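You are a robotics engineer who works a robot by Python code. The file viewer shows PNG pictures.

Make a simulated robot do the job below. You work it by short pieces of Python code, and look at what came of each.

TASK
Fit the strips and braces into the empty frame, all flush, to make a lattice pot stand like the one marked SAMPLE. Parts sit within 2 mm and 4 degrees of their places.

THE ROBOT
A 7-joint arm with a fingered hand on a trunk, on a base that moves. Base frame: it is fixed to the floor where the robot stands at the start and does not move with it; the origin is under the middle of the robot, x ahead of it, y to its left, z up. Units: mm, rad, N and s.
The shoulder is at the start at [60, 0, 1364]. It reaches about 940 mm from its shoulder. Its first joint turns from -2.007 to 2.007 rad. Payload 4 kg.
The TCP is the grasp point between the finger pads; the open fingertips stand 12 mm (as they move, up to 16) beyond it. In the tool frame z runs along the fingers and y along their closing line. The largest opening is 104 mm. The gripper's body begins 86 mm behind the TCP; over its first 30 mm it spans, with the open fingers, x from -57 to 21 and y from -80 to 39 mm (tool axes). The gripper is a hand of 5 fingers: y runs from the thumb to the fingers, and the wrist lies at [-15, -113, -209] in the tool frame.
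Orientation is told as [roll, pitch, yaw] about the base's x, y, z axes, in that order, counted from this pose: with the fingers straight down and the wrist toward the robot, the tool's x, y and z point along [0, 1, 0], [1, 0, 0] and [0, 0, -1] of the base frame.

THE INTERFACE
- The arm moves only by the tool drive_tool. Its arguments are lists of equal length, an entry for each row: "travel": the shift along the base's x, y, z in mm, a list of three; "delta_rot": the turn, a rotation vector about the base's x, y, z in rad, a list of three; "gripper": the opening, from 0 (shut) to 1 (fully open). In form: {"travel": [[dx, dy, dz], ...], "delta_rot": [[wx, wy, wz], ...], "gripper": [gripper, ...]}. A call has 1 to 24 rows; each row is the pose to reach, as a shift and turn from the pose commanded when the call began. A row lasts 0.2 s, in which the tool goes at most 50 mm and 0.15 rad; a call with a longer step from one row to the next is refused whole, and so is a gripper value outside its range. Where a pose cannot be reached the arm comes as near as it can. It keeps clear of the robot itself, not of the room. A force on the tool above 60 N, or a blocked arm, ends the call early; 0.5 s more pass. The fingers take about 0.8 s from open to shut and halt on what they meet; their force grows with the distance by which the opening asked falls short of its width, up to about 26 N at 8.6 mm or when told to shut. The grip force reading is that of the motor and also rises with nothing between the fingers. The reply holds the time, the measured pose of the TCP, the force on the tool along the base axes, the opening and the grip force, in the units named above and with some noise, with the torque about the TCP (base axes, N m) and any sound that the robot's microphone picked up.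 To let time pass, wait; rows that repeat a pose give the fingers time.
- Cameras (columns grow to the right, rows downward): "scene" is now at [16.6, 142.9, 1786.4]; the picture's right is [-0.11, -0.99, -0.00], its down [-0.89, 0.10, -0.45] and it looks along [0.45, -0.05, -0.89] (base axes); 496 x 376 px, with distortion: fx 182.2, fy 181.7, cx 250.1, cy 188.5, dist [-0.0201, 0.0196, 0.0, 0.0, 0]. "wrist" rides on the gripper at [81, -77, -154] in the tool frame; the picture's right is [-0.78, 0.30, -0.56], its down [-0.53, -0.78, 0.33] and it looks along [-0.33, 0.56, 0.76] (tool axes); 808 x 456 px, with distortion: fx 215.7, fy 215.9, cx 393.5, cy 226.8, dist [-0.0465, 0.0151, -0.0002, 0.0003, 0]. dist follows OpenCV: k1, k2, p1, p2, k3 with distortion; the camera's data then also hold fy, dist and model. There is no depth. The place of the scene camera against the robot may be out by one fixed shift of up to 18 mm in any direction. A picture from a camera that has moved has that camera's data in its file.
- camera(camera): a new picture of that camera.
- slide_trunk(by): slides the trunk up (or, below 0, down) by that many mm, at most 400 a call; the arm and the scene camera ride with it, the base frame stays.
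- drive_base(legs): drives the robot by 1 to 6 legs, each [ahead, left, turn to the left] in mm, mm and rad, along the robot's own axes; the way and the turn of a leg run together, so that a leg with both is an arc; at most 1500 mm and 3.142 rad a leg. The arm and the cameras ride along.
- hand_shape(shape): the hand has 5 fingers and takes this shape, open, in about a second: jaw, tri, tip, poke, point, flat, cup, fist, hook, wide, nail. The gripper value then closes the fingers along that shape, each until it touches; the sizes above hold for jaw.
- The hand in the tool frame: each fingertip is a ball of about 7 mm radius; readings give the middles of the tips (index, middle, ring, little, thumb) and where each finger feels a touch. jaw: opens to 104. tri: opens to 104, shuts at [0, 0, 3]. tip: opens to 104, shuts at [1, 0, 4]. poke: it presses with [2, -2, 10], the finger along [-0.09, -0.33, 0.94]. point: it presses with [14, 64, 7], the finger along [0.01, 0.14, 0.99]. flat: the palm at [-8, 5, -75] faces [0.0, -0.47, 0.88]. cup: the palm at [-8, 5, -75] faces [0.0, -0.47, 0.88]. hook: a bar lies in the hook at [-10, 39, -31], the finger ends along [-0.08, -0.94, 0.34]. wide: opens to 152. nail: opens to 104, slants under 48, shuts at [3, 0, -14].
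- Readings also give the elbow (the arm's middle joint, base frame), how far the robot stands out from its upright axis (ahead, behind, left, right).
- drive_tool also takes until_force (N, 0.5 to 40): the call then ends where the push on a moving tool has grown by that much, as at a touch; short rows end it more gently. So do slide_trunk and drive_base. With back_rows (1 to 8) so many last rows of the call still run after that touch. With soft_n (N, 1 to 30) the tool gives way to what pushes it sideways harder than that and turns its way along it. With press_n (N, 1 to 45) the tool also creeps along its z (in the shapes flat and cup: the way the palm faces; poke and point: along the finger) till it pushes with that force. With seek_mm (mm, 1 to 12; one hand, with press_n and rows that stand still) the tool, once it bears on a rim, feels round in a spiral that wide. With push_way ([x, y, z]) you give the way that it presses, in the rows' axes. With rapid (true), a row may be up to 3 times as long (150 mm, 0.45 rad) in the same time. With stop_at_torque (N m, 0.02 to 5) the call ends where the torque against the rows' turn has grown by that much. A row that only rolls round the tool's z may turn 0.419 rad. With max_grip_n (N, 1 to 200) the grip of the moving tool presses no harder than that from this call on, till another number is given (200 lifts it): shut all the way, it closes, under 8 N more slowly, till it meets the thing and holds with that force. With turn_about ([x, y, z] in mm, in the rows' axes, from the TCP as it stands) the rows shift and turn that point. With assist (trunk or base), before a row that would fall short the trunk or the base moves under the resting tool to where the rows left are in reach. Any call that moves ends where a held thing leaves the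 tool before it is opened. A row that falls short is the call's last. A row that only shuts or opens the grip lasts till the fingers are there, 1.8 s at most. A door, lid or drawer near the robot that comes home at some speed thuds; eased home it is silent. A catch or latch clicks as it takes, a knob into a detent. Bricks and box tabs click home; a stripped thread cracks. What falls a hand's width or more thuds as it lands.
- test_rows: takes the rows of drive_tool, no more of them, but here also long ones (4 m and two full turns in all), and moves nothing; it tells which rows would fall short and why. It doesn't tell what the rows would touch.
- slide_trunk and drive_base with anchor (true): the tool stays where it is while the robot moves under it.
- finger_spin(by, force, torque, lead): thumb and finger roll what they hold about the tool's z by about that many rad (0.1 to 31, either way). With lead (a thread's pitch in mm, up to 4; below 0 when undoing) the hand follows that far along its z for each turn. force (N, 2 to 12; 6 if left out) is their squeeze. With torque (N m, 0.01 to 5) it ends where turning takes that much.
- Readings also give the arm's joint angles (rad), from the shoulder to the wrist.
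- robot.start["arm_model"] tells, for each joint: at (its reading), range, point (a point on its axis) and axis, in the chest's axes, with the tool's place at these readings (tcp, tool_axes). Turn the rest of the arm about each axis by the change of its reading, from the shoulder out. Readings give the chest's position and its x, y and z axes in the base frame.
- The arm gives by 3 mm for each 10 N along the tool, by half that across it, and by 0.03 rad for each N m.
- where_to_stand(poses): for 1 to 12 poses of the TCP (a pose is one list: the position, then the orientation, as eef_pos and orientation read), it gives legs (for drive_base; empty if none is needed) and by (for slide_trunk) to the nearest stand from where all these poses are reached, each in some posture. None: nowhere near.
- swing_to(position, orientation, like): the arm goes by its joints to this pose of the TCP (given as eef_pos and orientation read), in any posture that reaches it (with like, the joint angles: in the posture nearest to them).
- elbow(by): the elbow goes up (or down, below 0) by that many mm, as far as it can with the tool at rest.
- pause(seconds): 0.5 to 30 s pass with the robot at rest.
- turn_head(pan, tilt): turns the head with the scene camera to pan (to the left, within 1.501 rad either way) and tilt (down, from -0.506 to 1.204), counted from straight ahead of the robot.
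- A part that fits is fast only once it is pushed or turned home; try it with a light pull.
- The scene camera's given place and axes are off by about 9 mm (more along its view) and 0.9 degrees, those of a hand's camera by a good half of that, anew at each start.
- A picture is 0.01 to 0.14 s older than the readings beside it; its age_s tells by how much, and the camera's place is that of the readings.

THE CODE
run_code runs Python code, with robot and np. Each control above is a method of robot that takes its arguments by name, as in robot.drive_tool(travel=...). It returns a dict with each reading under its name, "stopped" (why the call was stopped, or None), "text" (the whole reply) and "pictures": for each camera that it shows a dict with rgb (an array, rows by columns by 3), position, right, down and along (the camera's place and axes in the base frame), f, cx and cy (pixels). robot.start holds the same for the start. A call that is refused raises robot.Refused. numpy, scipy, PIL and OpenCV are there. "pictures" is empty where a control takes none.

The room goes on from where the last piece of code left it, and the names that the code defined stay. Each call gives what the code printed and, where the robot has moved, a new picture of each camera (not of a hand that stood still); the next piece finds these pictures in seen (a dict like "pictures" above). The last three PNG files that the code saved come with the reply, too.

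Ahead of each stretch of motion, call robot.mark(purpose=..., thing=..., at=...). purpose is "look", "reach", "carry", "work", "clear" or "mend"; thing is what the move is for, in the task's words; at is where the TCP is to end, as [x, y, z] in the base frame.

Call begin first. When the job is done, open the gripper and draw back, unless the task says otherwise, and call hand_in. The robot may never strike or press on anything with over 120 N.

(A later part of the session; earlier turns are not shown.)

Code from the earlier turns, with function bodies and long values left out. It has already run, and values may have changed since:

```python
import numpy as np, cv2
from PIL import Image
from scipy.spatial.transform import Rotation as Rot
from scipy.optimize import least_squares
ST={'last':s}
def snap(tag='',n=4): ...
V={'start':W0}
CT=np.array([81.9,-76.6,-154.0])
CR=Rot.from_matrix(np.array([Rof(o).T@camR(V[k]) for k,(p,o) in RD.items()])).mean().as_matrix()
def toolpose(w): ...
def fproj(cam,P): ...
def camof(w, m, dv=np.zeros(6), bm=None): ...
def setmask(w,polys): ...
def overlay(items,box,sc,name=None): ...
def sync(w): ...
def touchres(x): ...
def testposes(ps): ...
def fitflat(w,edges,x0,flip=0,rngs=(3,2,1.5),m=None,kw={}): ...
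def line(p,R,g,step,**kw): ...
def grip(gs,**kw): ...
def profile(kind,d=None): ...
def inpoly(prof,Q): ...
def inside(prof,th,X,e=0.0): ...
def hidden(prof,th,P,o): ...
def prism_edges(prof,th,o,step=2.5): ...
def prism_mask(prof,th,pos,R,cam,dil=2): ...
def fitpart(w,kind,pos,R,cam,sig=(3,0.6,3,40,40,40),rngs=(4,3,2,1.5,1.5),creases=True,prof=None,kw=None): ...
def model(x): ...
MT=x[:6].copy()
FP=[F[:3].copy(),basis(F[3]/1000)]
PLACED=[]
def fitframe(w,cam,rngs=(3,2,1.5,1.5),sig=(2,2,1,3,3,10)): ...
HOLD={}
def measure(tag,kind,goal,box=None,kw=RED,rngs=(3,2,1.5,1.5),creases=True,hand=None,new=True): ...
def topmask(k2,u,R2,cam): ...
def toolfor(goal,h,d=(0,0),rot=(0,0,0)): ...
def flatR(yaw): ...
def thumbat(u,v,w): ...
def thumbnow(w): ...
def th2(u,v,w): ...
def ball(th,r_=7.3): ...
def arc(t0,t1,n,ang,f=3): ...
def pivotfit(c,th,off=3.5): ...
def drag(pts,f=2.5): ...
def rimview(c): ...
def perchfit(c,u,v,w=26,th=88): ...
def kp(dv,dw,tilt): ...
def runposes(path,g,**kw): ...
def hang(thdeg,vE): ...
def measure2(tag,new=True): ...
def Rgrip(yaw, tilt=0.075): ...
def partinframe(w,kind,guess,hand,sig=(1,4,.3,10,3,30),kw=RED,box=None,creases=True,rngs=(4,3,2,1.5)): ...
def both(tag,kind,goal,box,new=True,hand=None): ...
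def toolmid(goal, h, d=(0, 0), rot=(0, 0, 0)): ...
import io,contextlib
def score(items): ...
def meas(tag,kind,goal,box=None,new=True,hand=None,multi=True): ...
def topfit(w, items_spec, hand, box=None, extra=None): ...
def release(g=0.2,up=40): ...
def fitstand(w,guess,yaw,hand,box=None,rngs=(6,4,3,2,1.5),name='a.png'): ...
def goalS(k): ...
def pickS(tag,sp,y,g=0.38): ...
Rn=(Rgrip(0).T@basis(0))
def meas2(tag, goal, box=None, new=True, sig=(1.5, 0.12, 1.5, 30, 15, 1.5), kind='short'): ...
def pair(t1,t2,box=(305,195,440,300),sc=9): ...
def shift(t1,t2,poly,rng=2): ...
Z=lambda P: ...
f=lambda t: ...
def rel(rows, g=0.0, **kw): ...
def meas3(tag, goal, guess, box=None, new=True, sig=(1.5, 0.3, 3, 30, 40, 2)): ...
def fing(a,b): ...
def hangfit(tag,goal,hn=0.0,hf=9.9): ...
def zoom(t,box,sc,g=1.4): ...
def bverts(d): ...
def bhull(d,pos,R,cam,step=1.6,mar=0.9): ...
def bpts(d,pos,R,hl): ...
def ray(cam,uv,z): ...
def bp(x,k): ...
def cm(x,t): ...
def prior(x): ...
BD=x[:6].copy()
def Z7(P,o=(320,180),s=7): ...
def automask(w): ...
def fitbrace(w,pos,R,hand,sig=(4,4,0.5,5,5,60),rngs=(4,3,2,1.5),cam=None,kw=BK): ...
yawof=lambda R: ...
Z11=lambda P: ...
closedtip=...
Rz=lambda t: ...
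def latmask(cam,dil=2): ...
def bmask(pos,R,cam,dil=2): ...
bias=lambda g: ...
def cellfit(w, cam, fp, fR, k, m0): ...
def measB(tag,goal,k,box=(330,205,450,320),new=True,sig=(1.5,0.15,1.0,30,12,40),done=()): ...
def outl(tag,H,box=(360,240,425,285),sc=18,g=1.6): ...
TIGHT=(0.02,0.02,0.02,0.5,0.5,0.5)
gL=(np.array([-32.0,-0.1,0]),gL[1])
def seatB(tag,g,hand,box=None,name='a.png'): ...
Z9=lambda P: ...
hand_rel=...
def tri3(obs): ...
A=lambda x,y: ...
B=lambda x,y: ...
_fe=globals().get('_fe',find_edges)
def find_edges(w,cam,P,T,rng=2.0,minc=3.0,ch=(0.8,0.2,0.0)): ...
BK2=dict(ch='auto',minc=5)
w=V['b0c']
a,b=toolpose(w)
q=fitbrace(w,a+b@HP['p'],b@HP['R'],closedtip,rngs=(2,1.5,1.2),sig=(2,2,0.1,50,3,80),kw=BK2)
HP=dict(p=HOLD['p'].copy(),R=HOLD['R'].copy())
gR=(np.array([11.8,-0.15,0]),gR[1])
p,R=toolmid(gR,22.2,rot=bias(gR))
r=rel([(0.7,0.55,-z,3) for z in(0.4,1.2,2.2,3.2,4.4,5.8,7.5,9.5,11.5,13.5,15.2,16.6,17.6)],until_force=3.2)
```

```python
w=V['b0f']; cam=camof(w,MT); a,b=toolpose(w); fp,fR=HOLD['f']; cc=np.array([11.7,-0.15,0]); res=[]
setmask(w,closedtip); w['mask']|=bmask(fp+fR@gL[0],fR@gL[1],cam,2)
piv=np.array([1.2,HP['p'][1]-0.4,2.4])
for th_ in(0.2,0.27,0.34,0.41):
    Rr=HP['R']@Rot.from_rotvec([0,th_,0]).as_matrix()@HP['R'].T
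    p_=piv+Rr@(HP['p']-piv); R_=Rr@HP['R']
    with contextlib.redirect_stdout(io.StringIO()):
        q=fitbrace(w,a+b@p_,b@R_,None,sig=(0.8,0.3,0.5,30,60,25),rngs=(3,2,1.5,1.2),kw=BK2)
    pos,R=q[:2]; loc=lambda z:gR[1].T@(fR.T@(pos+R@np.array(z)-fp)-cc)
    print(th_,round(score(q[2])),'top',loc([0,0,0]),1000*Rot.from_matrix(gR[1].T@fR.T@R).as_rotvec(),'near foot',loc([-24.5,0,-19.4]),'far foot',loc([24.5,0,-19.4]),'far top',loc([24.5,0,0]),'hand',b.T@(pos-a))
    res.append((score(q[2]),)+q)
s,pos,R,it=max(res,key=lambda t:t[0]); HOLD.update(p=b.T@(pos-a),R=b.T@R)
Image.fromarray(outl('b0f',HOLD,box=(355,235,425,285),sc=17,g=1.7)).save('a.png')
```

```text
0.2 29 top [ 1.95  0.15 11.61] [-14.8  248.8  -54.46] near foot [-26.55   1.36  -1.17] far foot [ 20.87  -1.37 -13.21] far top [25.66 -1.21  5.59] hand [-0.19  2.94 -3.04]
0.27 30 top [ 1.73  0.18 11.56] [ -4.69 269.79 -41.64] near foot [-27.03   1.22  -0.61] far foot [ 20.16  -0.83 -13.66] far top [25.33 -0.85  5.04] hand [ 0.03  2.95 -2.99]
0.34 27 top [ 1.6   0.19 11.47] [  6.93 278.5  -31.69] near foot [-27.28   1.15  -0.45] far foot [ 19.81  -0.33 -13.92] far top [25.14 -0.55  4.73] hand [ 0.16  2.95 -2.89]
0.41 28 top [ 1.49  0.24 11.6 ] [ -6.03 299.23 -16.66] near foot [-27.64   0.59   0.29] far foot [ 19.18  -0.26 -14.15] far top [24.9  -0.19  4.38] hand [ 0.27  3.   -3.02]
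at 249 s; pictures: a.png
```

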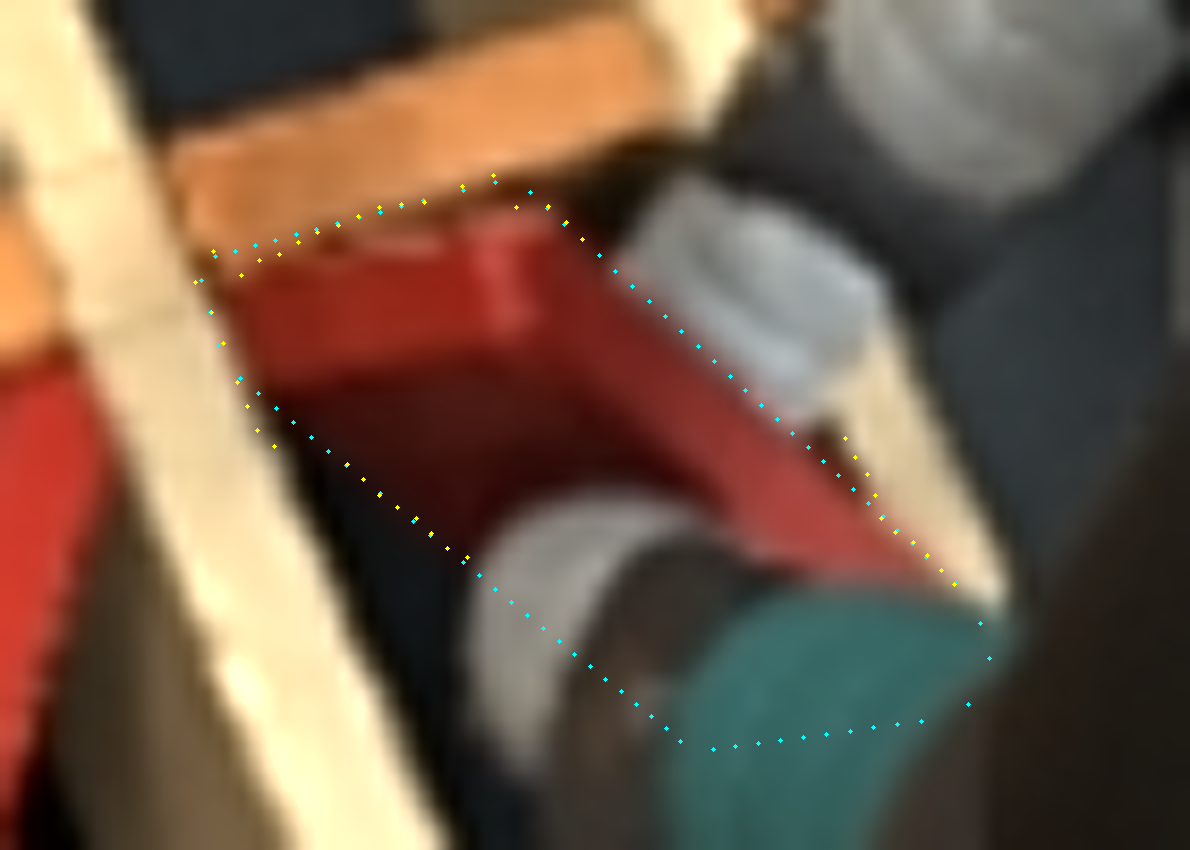

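```python
camT=(CT+MT[:3],Rot.from_rotvec(MT[3:]/1000).as_matrix()@CR)
F3=np.array([[-24.0,-0.2,-0.45],[-20.5,-3.7,-0.45],[-24.2,-0.2,-18.8],[-20.6,-3.9,-18.8]])
u0=np.array([[375.7,250.3],[377.7,254.8],[365.6,256.2],[368.4,260.6]]); u1=np.array([[383.0,248.3],[384.8,253.6],[368.3,251.6],[370.5,257.1]])
pr0=fproj(camT,F3@HP['R'].T+HP['p']); print(pr0-u0)
E1=np.array([(355+x/17-.5,235+y/17-.5) for x,y in[(620,268),(760,400),(945,580)]]); E2=np.array([(355+x/17-.5,235+y/17-.5) for x,y in[(347,465),(467,558)]])
def psx(x):
    Rr=HP['R']@Rot.from_rotvec(x[3:]).as_matrix()@HP['R'].T; return piv+HP['R']@x[:3]+Rr@(HP['p']-piv),Rr@HP['R']
def dist(E,A_,B_,p_,R_):
    q=fproj(camT,np.array([A_,B_])@R_.T+p_); t=(q[1]-q[0])/np.linalg.norm(q[1]-q[0]); return (E-q[0])@[t[1],-t[0]]
def rs(x):
    p_,R_=psx(x); return np.r_[(fproj(camT,F3@R_.T+p_)-pr0-(u1-u0)).ravel()/0.5,dist(E1,(-20,3.9,-.9),(20,3.9,-.9),p_,R_)/0.6,dist(E2,(-20,-3.9,-18.5),(20,-3.9,-18.5),p_,R_)/0.6,x[:3]/[0.8,0.3,0.8],x[3]/0.03,x[5]/0.03]
f=least_squares(rs,np.r_[0,0,0,0,0.3,0]); print(f.x,f.fun)
p_,R_=psx(f.x); pos,R=a+b@p_,b@R_; loc=lambda z:gR[1].T@(fR.T@(pos+R@np.array(z)-fp)-cc)
print('top',loc([0,0,0]),1000*Rot.from_matrix(gR[1].T@fR.T@R).as_rotvec(),'near foot',loc([-24.5,0,-18.5]),'far foot',loc([24.5,0,-18.5]),'far top',loc([24.5,0,-.9]))
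HOLD.update(p=p_,R=R_); Image.fromarray(outl('b0f',HOLD,box=(355,235,425,285),sc=17,g=1.7)).save('a.png')
```

```text
[[-0.35 -0.34]
 [-0.11  0.53]
 [-0.63 -0.38]
 [-1.36  0.47]]
[ 0.79  0.15  0.94 -0.01  0.29 -0.02] [ 0.84  0.59 -0.35 -0.2  -0.39  0.46 -0.63 -0.87  0.62  0.34 -0.42 -0.02  0.32  0.99  0.48  1.17 -0.21 -0.76]
top [ 3.43 -0.24 11.34] [ 18.12 293.7  -21.76] near foot [-25.37   0.61   0.73] far foot [ 21.52  -0.31 -13.46] far top [26.61 -0.68  3.38]
at 249 s; pictures: a.png
```

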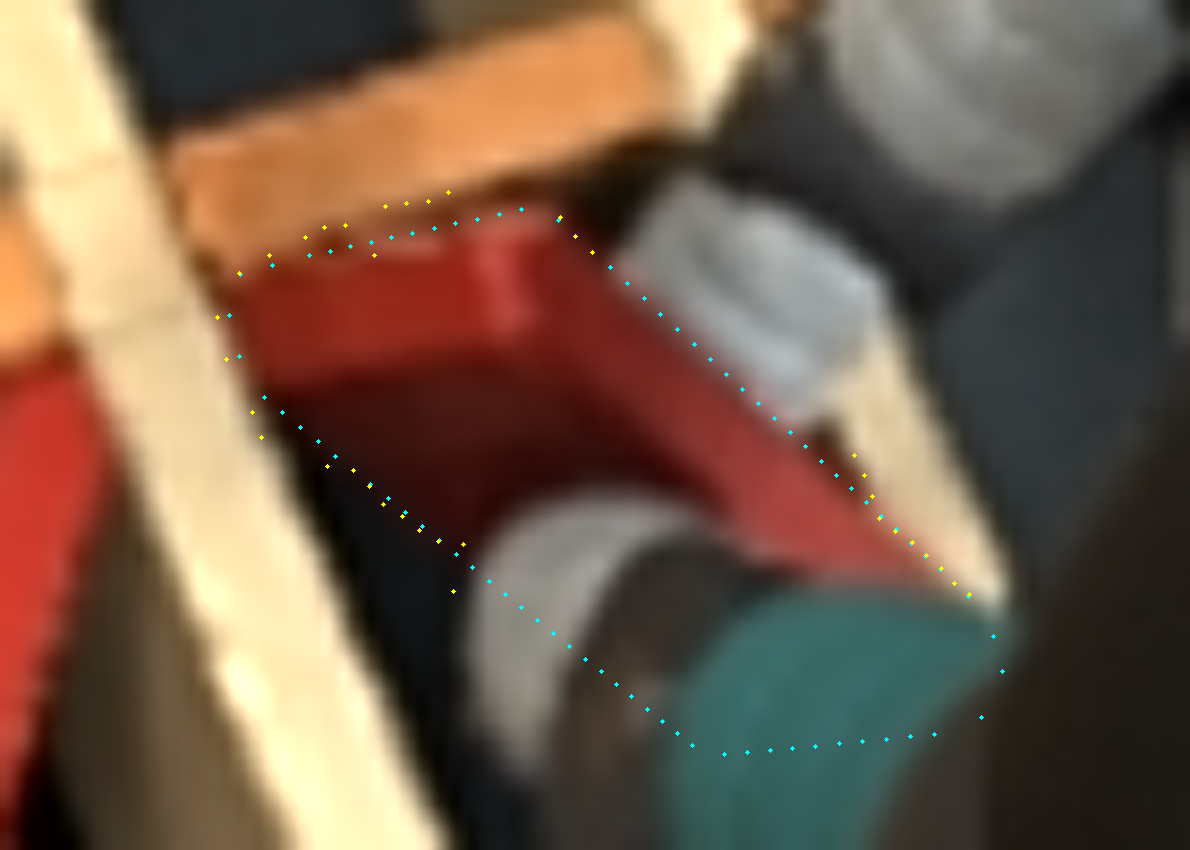

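```python
ex,ey=fR@gR[1][:,0],fR@gR[1][:,1]; foot=pos+R@[-24.5,0,-18.5]
def about(pt,rv,d):
    Rr=Rot.from_rotvec(rv).as_matrix(); return pt+Rr@(ST['cp']-pt)+d,Rr@ST['cR']
path=[about(foot,(-0.12*ey+[0,0,0.02])*f,dz*np.array([0,0,1])+f*(0.8*ex-0.6*ey)) for f,dz in((0.1,1.2),(0.4,1.6),(0.75,1.7),(1,1.7))]
print('camera',path[-1][0]+path[-1][1]@CT,path[-1][0]-ST['cp'])
t=testposes([path[-1],(path[-1][0]-[0,0,12],path[-1][1])])
if 'every row' in t['text']:
    robot.mark(purpose='mend',thing='second brace',at=[float(v) for v in path[-1][0]])
    r=runposes(path,0.0,until_force=4); print(r['touch'])
    HP1=dict(HP); HP=dict(p=HOLD['p'].copy(),R=HOLD['R'].copy())
    measB('b0g',gR,1,sig=TIGHT,done=[gL],box=None)
    Image.fromarray(outl('b0g',HP,box=(355,235,425,285),sc=17,g=1.7)).save('a.png')
```

```text
camera [720.31  97.02 961.02] [0.17 0.2  4.88]
every row is in reach
fingertips at the last pose, as now bent (base frame): [[695.0, -38.0, 810.0], [685.0, -25.0, 872.0], [670.0, -32.0, 881.0], [659.0, -37.0, 887.0], [686.0, -23.0, 810.0]]
t 249.9 stop None pos [688.9, -30.7, 826.1] ori [-0.114, -0.08, -0.966] F [0.4, -0.4, 0.5] T [0.01, 0.02, 0.0] w 8.6 gf 12.0
[[0.9, 4.7, 2.5], None, None, None, [1.3, -3.4, 2.0]]
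tool [688.88 -29.75 825.25] [-114.55  -82.28 -967.01]
brace dx [-0.   -0.   -0.   -0.05 -0.05  0.07] sd [0.02 0.02 0.02 0.5  0.5  0.5 ] score 8 of 82
edges [(131, 0.29)]
frame dx [-0.53 -1.15 -0.01  0.18  0.55 -0.81] sd [0.03 0.07 0.08 2.14 1.29 0.53]
walls {'left': np.float64(-0.41), 'right': np.float64(-0.27), 'near': np.float64(-0.31), 'far': np.float64(0.26)}
cell [11.59 -0.02  0.  ] OFF top [ 0.77 -1.74 17.02] rot (own axes) [ 11.67 173.7    3.25] | feet [-1.26  0.45 21.56] [-1.64  1.12 13.07]
at 250 s; pictures: scene, wrist, a.png
```

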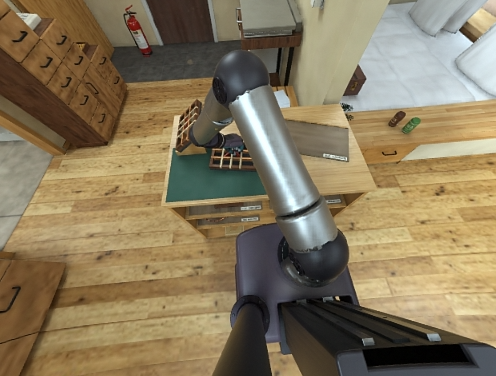

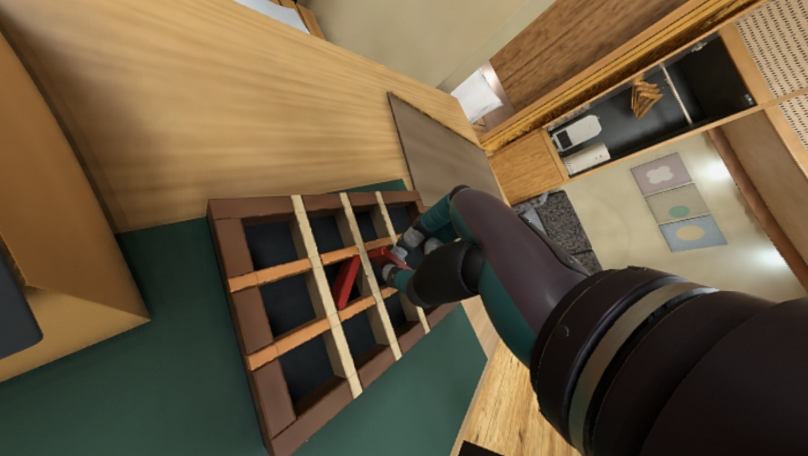

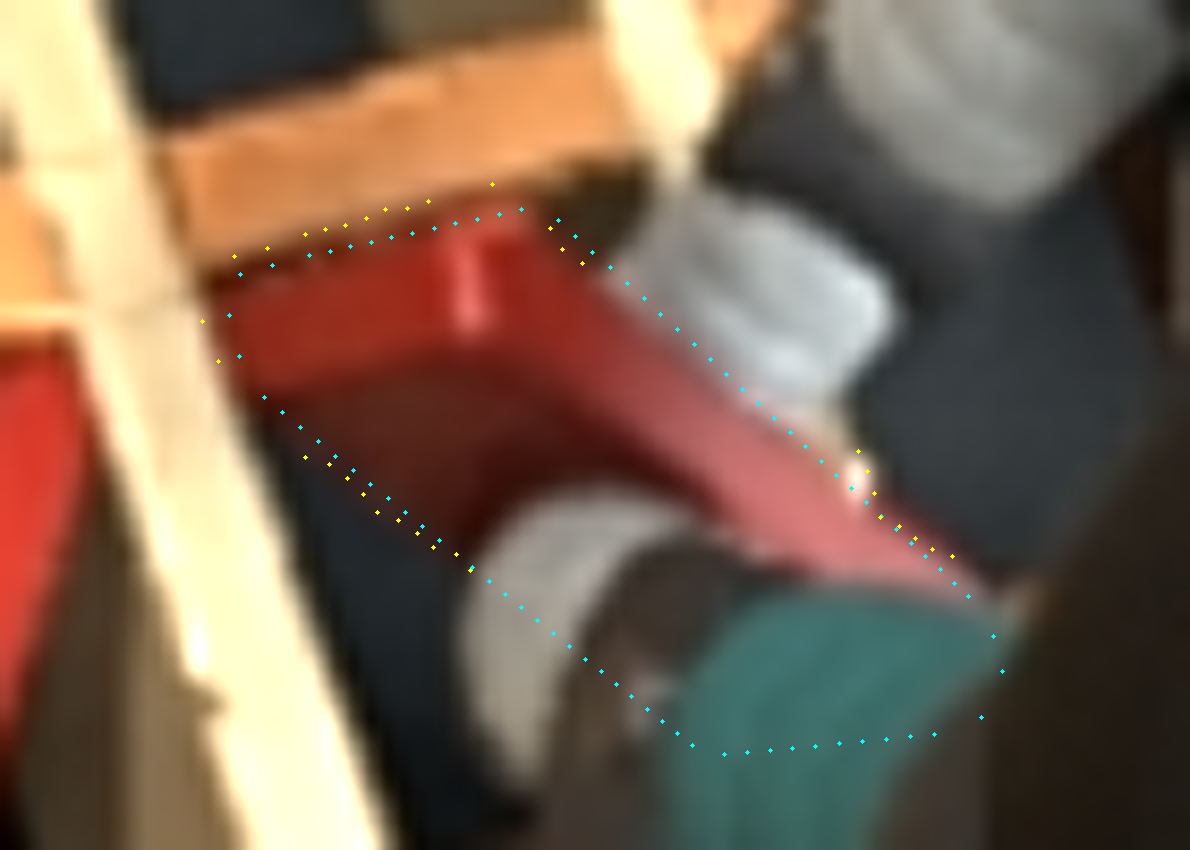

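```python
cv=lambda L:np.array([(355+x/17-.5,235+y/17-.5) for x,y in L])
u1=cv([(462,238),(472,332),(220,300),(262,392)]); E1=cv([(565,250),(760,402),(950,557)]); E2=cv([(330,463),(433,547)])
HPs=HP; HP=HP1
f=least_squares(rs,np.r_[0,0,0,0,0.25,0]); print(f.x,f.fun); p_,R_=psx(f.x)
w=V['b0g']; a,b=toolpose(w); fp,fR=HOLD['f']; pos,R=a+b@p_,b@R_; loc=lambda z:gR[1].T@(fR.T@(pos+R@np.array(z)-fp)-cc)
print('top',loc([0,0,0]),1000*Rot.from_matrix(gR[1].T@fR.T@R).as_rotvec(),'near foot',loc([-24.5,0,-18.5]),'far foot',loc([24.5,0,-18.5]),'far top',loc([24.5,0,-.9]))
HOLD.update(p=p_,R=R_); im=outl('b0g',HOLD,box=(355,235,425,285),sc=17,g=1.4)
cam=camof(w,MT)
for z in np.linspace(-18,18,19):
  for q in([-18.03,z,0],[z,18.03,0],[18.03,z,0]):
    u=fproj(cam,(fp+fR@(cc+q))[None])[0]; cv2.circle(im,(int((u[0]-355+.5)*17),int((u[1]-235+.5)*17)),3,(0,255,0),-1)
Image.fromarray(im).save('a.png')
```

```text
[ 0.51  0.13  0.81  0.01  0.22 -0.02] [-0.6   0.69  1.   -0.69 -0.29  0.85 -0.74 -0.47  0.04  0.49  0.4   0.03 -0.69  0.64  0.44  1.02  0.27 -0.62]
top [ 1.03 -0.76 16.97] [ 26.81 103.83   7.77] near foot [-25.26  -0.49   1.11] far foot [23.48 -0.04 -3.96] far top [25.3  -0.51 13.54]
at 250 s; pictures: a.png
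```

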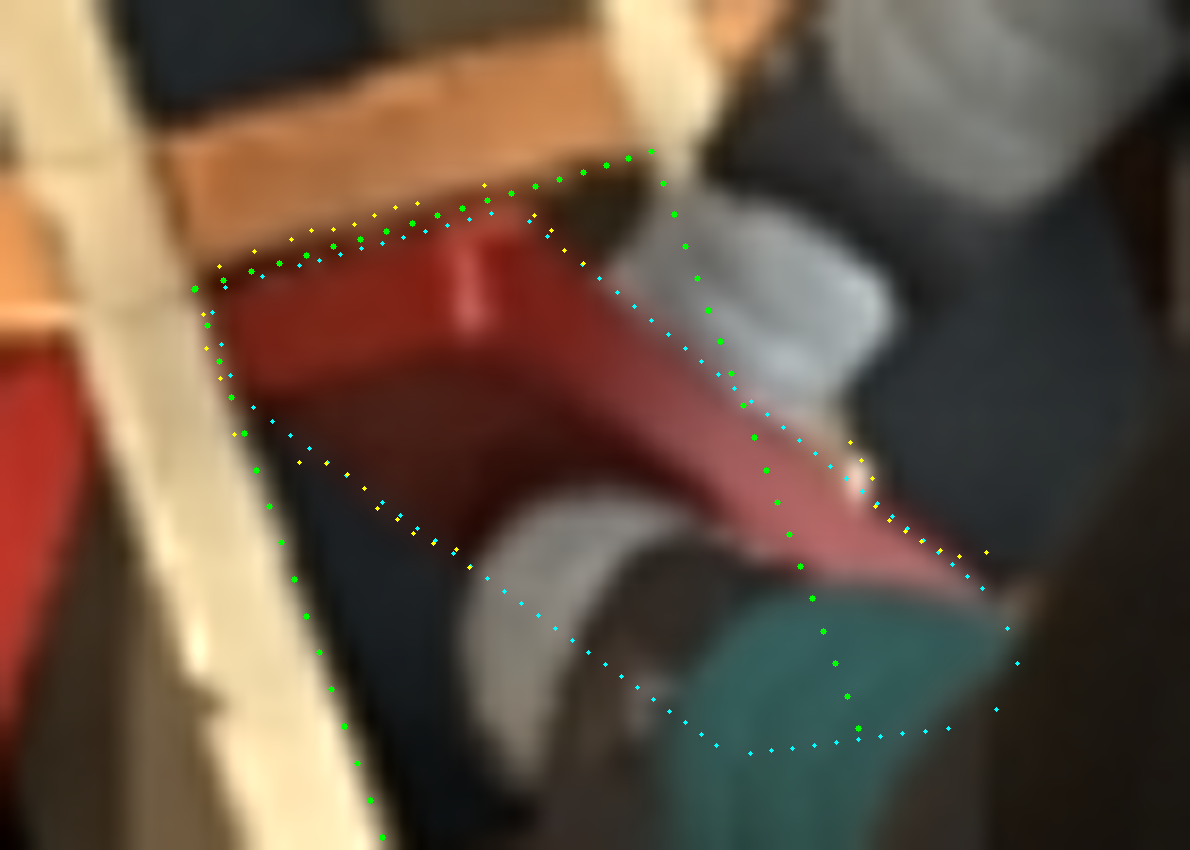

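```python
p0=ST['cp'].copy()
path=[(p0+x_*ex+y_*ey+[0,0,z_],ST['cR']) for x_,y_,z_ in[(1.0,0.3,0.3),(1.4,0.4,0),(1.4,0.4,-1.1),(1.4,0.4,-2.3),(1.2,0.4,-3.6),(0.9,0.4,-5),(0.5,0.4,-6.8),(0.1,0.4,-8.6),(-0.2,0.4,-10.3),(-0.4,0.4,-11.8)]]
robot.mark(purpose='carry',thing='second brace',at=[float(v) for v in path[-1][0]])
r=runposes(path,0.0,until_force=4); print(r['touch'])
HP=dict(p=HOLD['p'].copy(),R=HOLD['R'].copy())
measB('b0h',gR,1,sig=TIGHT,done=[gL],box=None)
Image.fromarray(outl('b0h',HP,box=(355,235,425,285),sc=17,g=1.5)).save('a.png')
```

```text
t 252.3 stop None pos [691.1, -31.4, 813.3] ori [-0.115, -0.082, -0.97] F [-0.8, -2.5, 1.8] T [-0.05, 0.01, 0.0] w 8.6 gf 12.0
[[1.0, 5.3, 2.7], None, None, None, [1.1, -3.6, 1.7]]
tool [691.49 -30.87 813.27] [-114.41  -82.6  -967.21]
brace dx [-0.    0.    0.    0.01  0.06 -0.1 ] sd [0.02 0.02 0.02 0.5  0.5  0.5 ] score 12 of 85
edges [(132, 0.29)]
frame dx [-0.58  1.08  0.33 -2.3   1.37 -0.83] sd [0.03 0.06 0.07 1.78 1.09 0.47]
walls {'left': np.float64(-0.5), 'right': np.float64(-0.45), 'near': np.float64(-0.47), 'far': np.float64(0.32)}
cell [11.46 -0.08  0.  ] OFF top [ 1.17 -0.81  4.66] rot (own axes) [ 29.48 105.19   7.62] | feet [0.07 0.78 7.35] [0.19 1.29 2.2 ]
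at 252 s; pictures: scene, wrist, a.png
```

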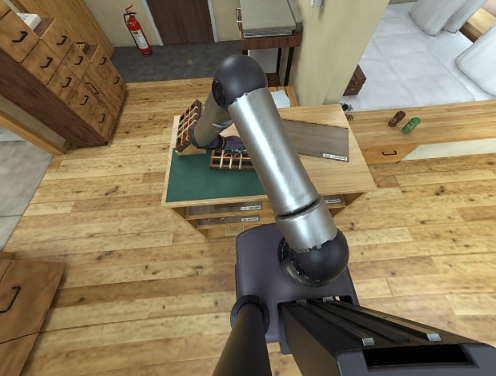

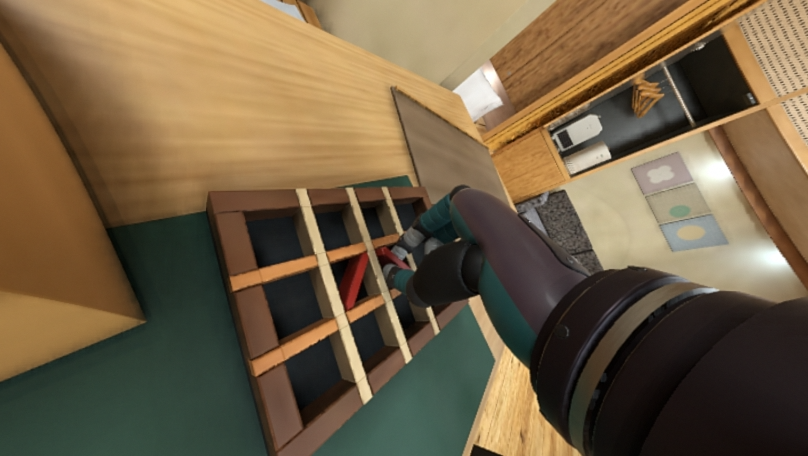

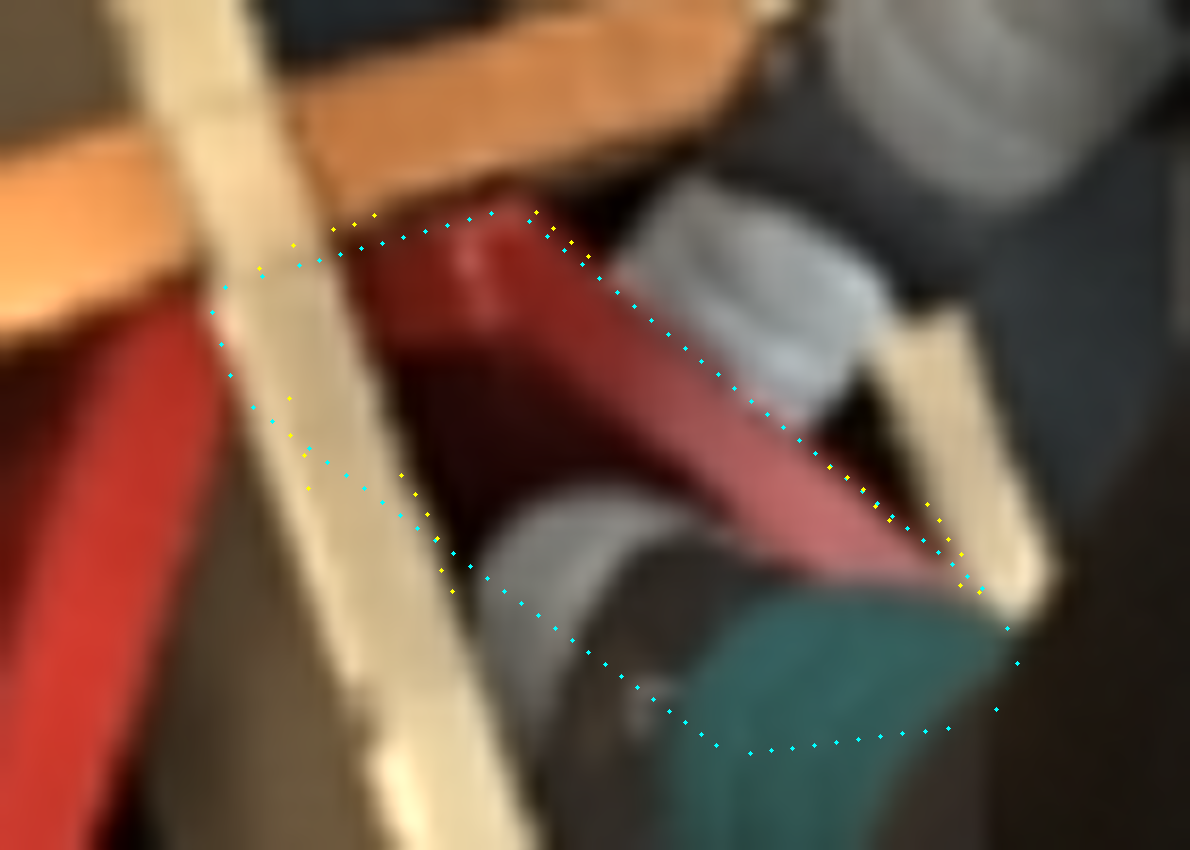

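```python
robot.mark(purpose='clear',thing='second brace',at=[float(v) for v in ST['cp']+[0,0,30]])
du=FP[1][:,0]*0.9
dz=[0.3,0.9,1.3,3.5,8,15,23,30]; gs=[0.05,0.11,0.135,0.135,0.135,0.135,0.15,0.18]
r=runposes([(ST['cp']+du+[0,0,z],ST['cR']) for z in dz],gs); print(r.get('touch'))
c=snap('relB0'); sync(c)
Image.fromarray(zoom('relB0',(310,215,430,330),9,1.2)).save('b.png')
seatB('relB0',gR,hand_rel,(320,240,410,320))
```

```text
t 254.8 stop None pos [691.0, -31.1, 843.2] ori [-0.114, -0.081, -0.965] F [0.6, 0.1, 0.0] T [0.02, 0.04, -0.01] w 16.0 gf 0.1
None
tool [691.41 -30.69 843.33] [-115.7   -80.76 -966.32]
edges [(130, 0.27)]
frame dx [ 0.14  0.24  0.34 -3.23  1.31 -0.83] sd [0.03 0.07 0.09 2.31 1.41 0.53]
brace dx [ -0.04   0.03  -0.     2.29  32.25 -28.22] sd [ 0.46  0.35  0.6  24.43 16.35 11.19] score 8 of 77
seat [-0.    0.05 -0.  ] [  2.29  32.25 -28.22]
at 255 s; pictures: scene, wrist, b.png, a.png
```

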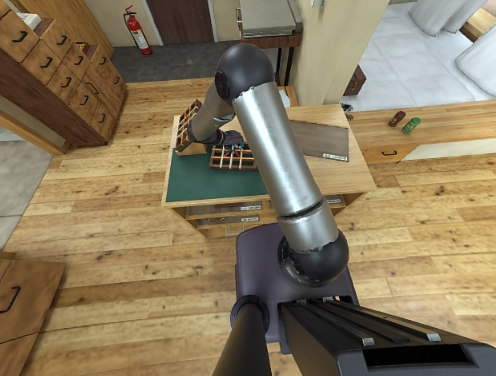

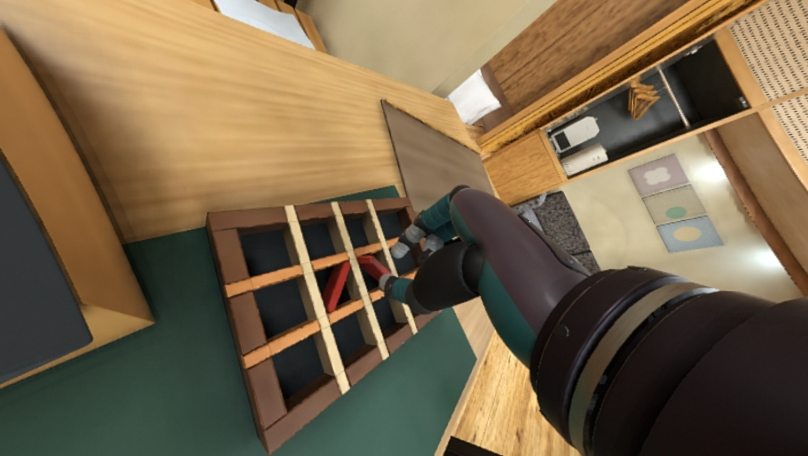

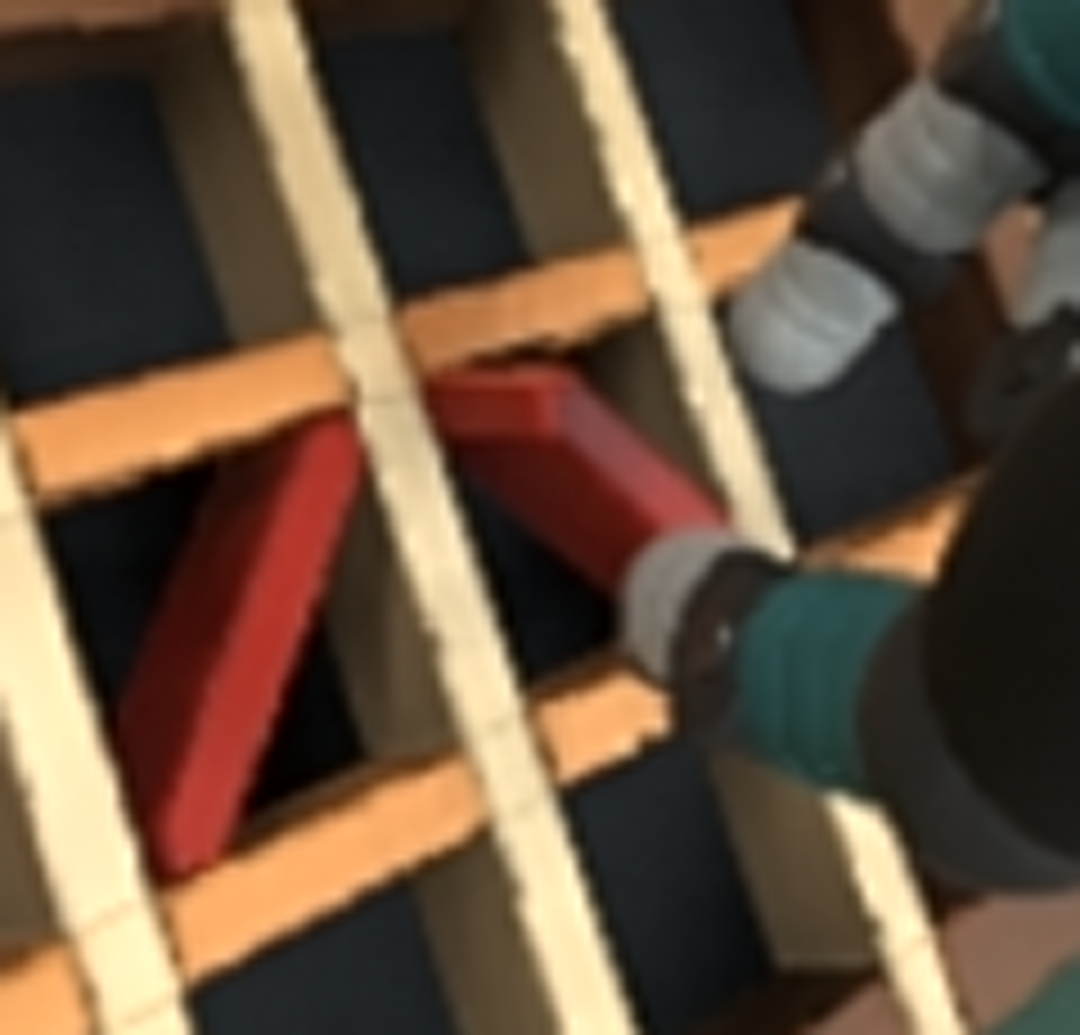

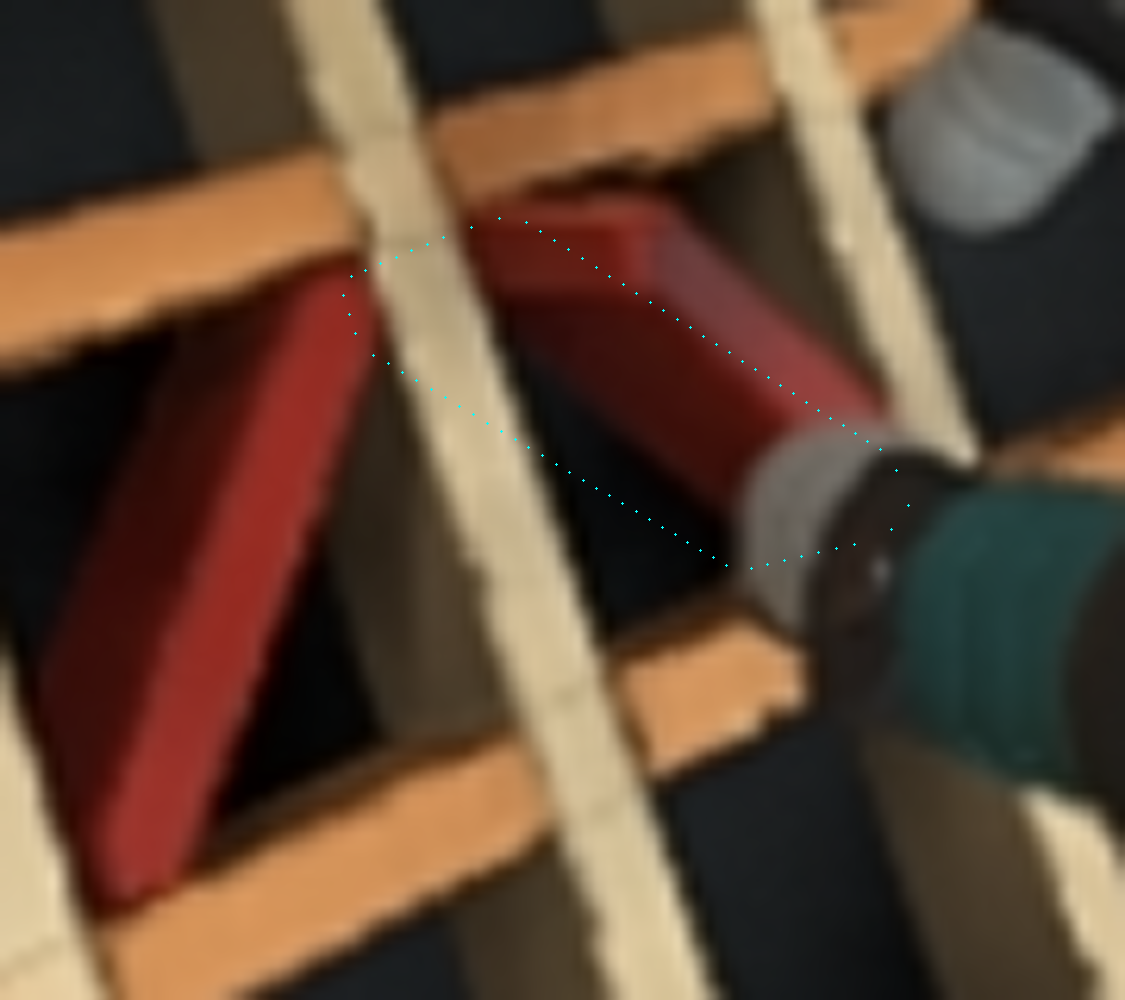

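```python
w=V['relB0']; cam=camof(w,MT); setmask(w,hand_rel); w['mask']|=latmask(cam)
with contextlib.redirect_stdout(io.StringIO()): fp,fR,_=fitframe(w,cam)
cv2_=lambda L:np.array([(320+x/12.5-.5,240+y/12.5-.5) for x,y in L])
u1=cv2_([(632,213),(640,290),(470,222),(497,295)]); E1=cv2_([(690,228),(790,318),(880,402)]); E2=cv2_([(540,350),(630,425),(715,498)])
def psw(x): return fp+fR@(cc+gR[1]@x[:3]),fR@gR[1]@Rot.from_rotvec(x[3:]).as_matrix()
def distw(E,A_,B_,p_,R_):
    q=fproj(cam,np.array([A_,B_])@R_.T+p_); t=(q[1]-q[0])/np.linalg.norm(q[1]-q[0]); return (E-q[0])@[t[1],-t[0]]
def rw(x):
    p_,R_=psw(x); return np.r_[(fproj(cam,F3@R_.T+p_)-u1).ravel()/0.6,distw(E1,(-20,3.9,-.9),(20,3.9,-.9),p_,R_)/0.5,distw(E2,(-20,-3.9,-18.5),(20,-3.9,-18.5),p_,R_)/0.5,x[1]/0.7,(x[3]-0.02)/0.05,x[5]/0.025]
f=least_squares(rw,np.r_[3,0,11,0,0.28,0]); print(f.x,f.fun,np.sqrt(np.diag(np.linalg.inv(f.jac.T@f.jac))))
pos,R=psw(f.x); loc=lambda z:gR[1].T@(fR.T@(pos+R@np.array(z)-fp)-cc)
print('near foot',loc([-24.5,0,-18.5]),'near top',loc([-24.5,0,-.9]),'far foot',loc([24.5,0,-18.5]),'far top',loc([24.5,0,-.9]))
P,T=bpts(BD,pos,R,bhull(BD,pos,R,cam,step=1.2)); overlay([(w,cam,P,T,{})],(345,245,400,290),20,'a.png')
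Image.fromarray(zoom('relB0',(345,245,400,290),20,1.6)).save('b.png')
```

```text
[ 5.93  0.35  8.    0.1   0.21 -0.05] [ 0.06  1.44  0.33 -0.05 -0.21  1.17 -2.59  0.11 -1.28 -0.7  -0.53 -0.31  0.01  0.05  0.5   1.67 -1.86] [0.74 0.69 1.25 0.02 0.03 0.02]
near foot [-21.79   3.2   -4.88] near top [-18.2    1.31  12.24] far foot [ 26.1    1.47 -15.11] far top [29.69 -0.42  2.02]
at 255 s; pictures: a.png, b.png
```

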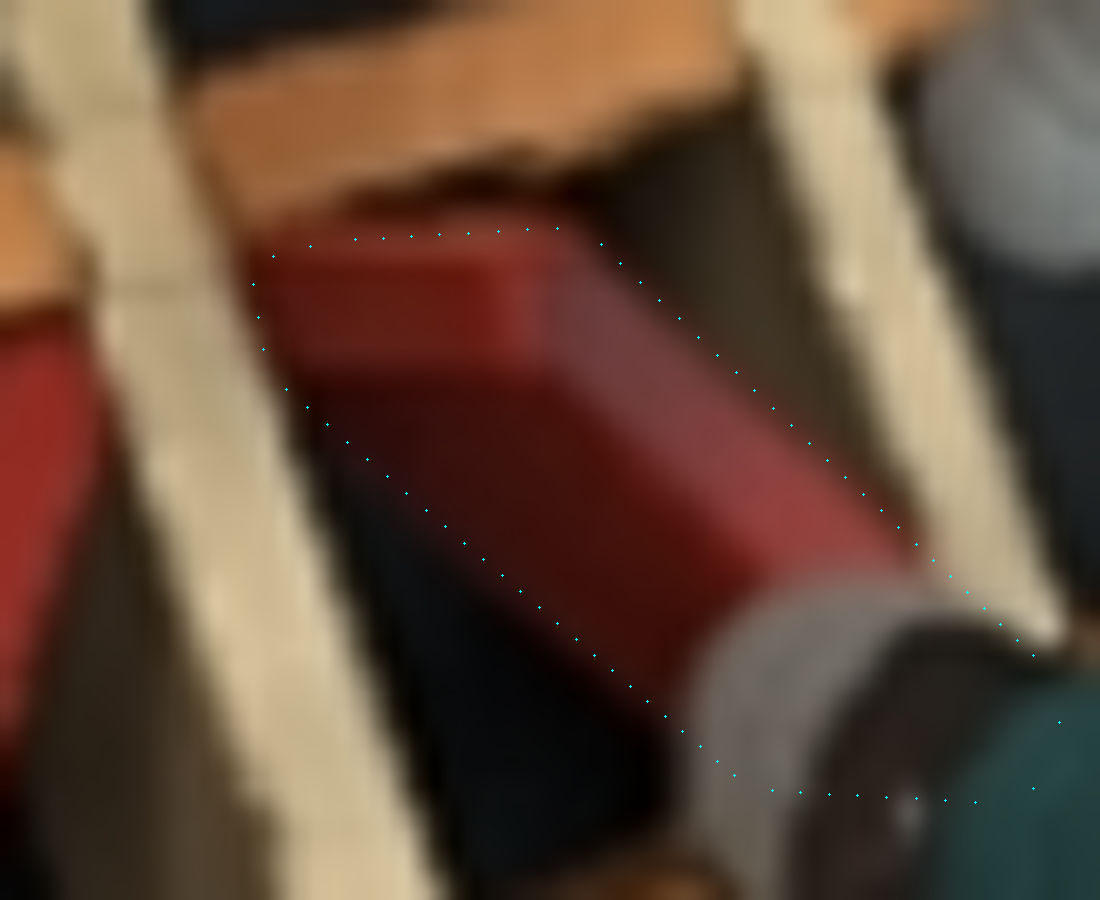

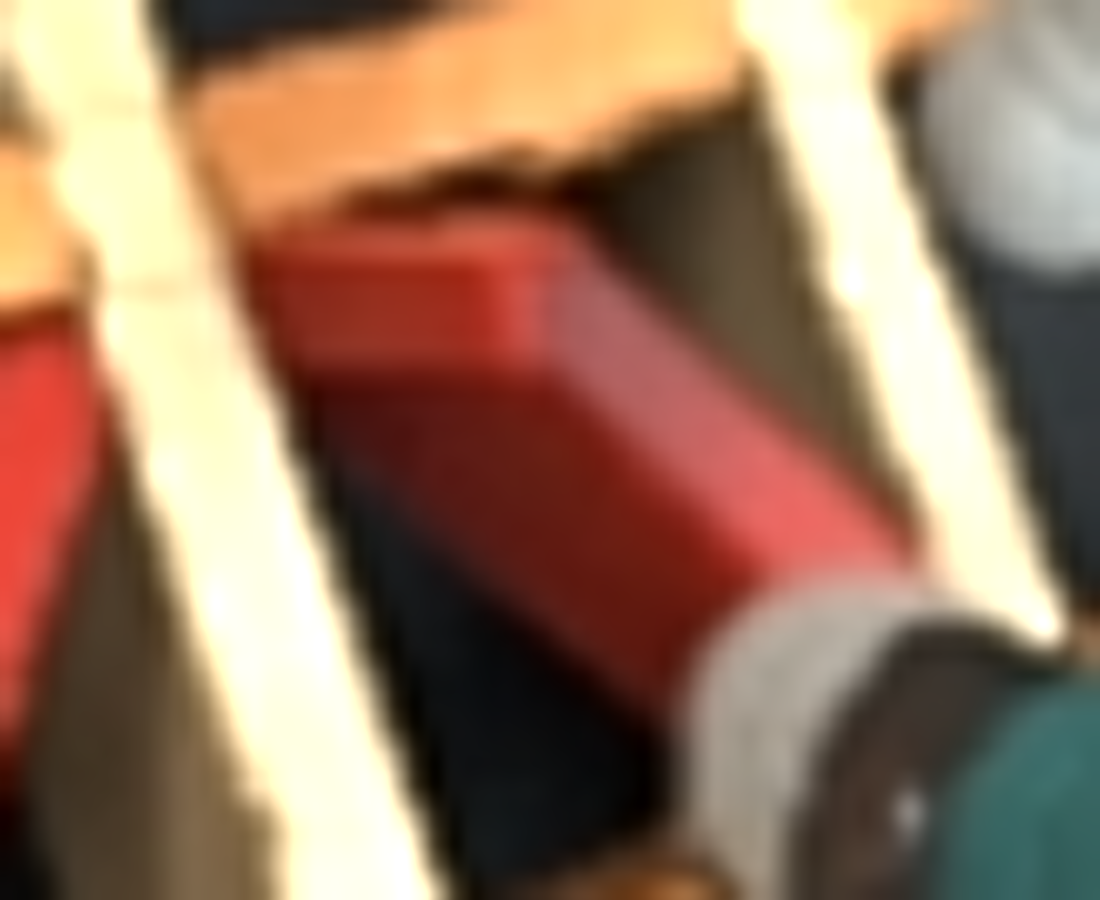

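```python
def rw2(x):
    Rl=Rot.from_rotvec(x[3:]).as_matrix(); L=lambda z:x[:3]+Rl@np.array(z)
    nf,ff,ft=L([-24.5,0,-18.5]),L([24.5,0,-18.5]),L([24.5,0,-.9]); xr=ff+(ft-ff)*min(1,(0-ff[2])/(ft[2]-ff[2]))
    return np.r_[rw(x),(nf[0]+25.5)/0.4,(xr[0]-25.5)/0.4,nf[1]/0.7,xr[1]/0.5]
f=least_squares(rw2,np.r_[3,0,11,0,0.28,0]); print(f.x,f.fun,np.sqrt(np.diag(np.linalg.inv(f.jac.T@f.jac))))
pos,R=psw(f.x); loc=lambda z:gR[1].T@(fR.T@(pos+R@np.array(z)-fp)-cc)
print('near foot',loc([-24.5,0,-18.5]),'near top',loc([-24.5,0,-.9]),'far foot',loc([24.5,0,-18.5]),'far top',loc([24.5,0,-.9]))
P,T=bpts(BD,pos,R,bhull(BD,pos,R,cam,step=1.2)); overlay([(w,cam,P,T,{})],(345,245,400,290),20,'a.png')
o=topfit(w,PLACED,hand_rel,extra=bmask(pos,R,cam)|bmask(fp+fR@gL[0],fR@gL[1],cam))
```

```text
[ 3.39 -1.03 11.19  0.1   0.27 -0.  ] [ 0.52  1.33  0.85  0.   -1.78  0.39 -4.06 -0.48 -1.9  -1.36 -1.23  0.11  0.2   0.03 -1.46  1.5  -0.05  0.91  0.54  0.62 -0.56] [0.23 0.34 0.56 0.02 0.02 0.01]
near foot [-25.14   0.43  -0.07] near top [-20.47  -1.22  16.82] far foot [ 22.11   1.   -13.06] far top [26.77 -0.66  3.83]
edges [(130, 0.27)]
frame dx [ 0.14  0.24  0.34 -3.23  1.31 -0.83] sd [0.03 0.07 0.09 2.31 1.41 0.53]
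long [  0.   -21.94] along, across, up, pitch, yaw [-0.41 -0.02  1.97 -0.23  1.32] +- [0.13 0.07 0.26 6.62 1.38]
long [ 0.   21.94] along, across, up, pitch, yaw [-0.31  0.07  2.01 -4.59  2.08] +- [0.13 0.06 0.28 5.03 0.87]
short [-53.98   0.  ] along, across, up, pitch, yaw [-0.09  0.64  0.92 -0.38 -1.  ] +- [0.23 0.08 0.17 6.54 2.85]
short [-10.1   0. ] along, across, up, pitch, yaw [ 0.06  0.94  0.94 -0.34 -0.61] +- [0.19 0.14 0.19 5.01 3.41]
short [33.77  0.  ] along, across, up, pitch, yaw [ 0.26  0.63  1.1  -2.05 -0.76] +- [0.18 0.21 0.22 4.05 3.67]
at 255 s; pictures: a.png
```

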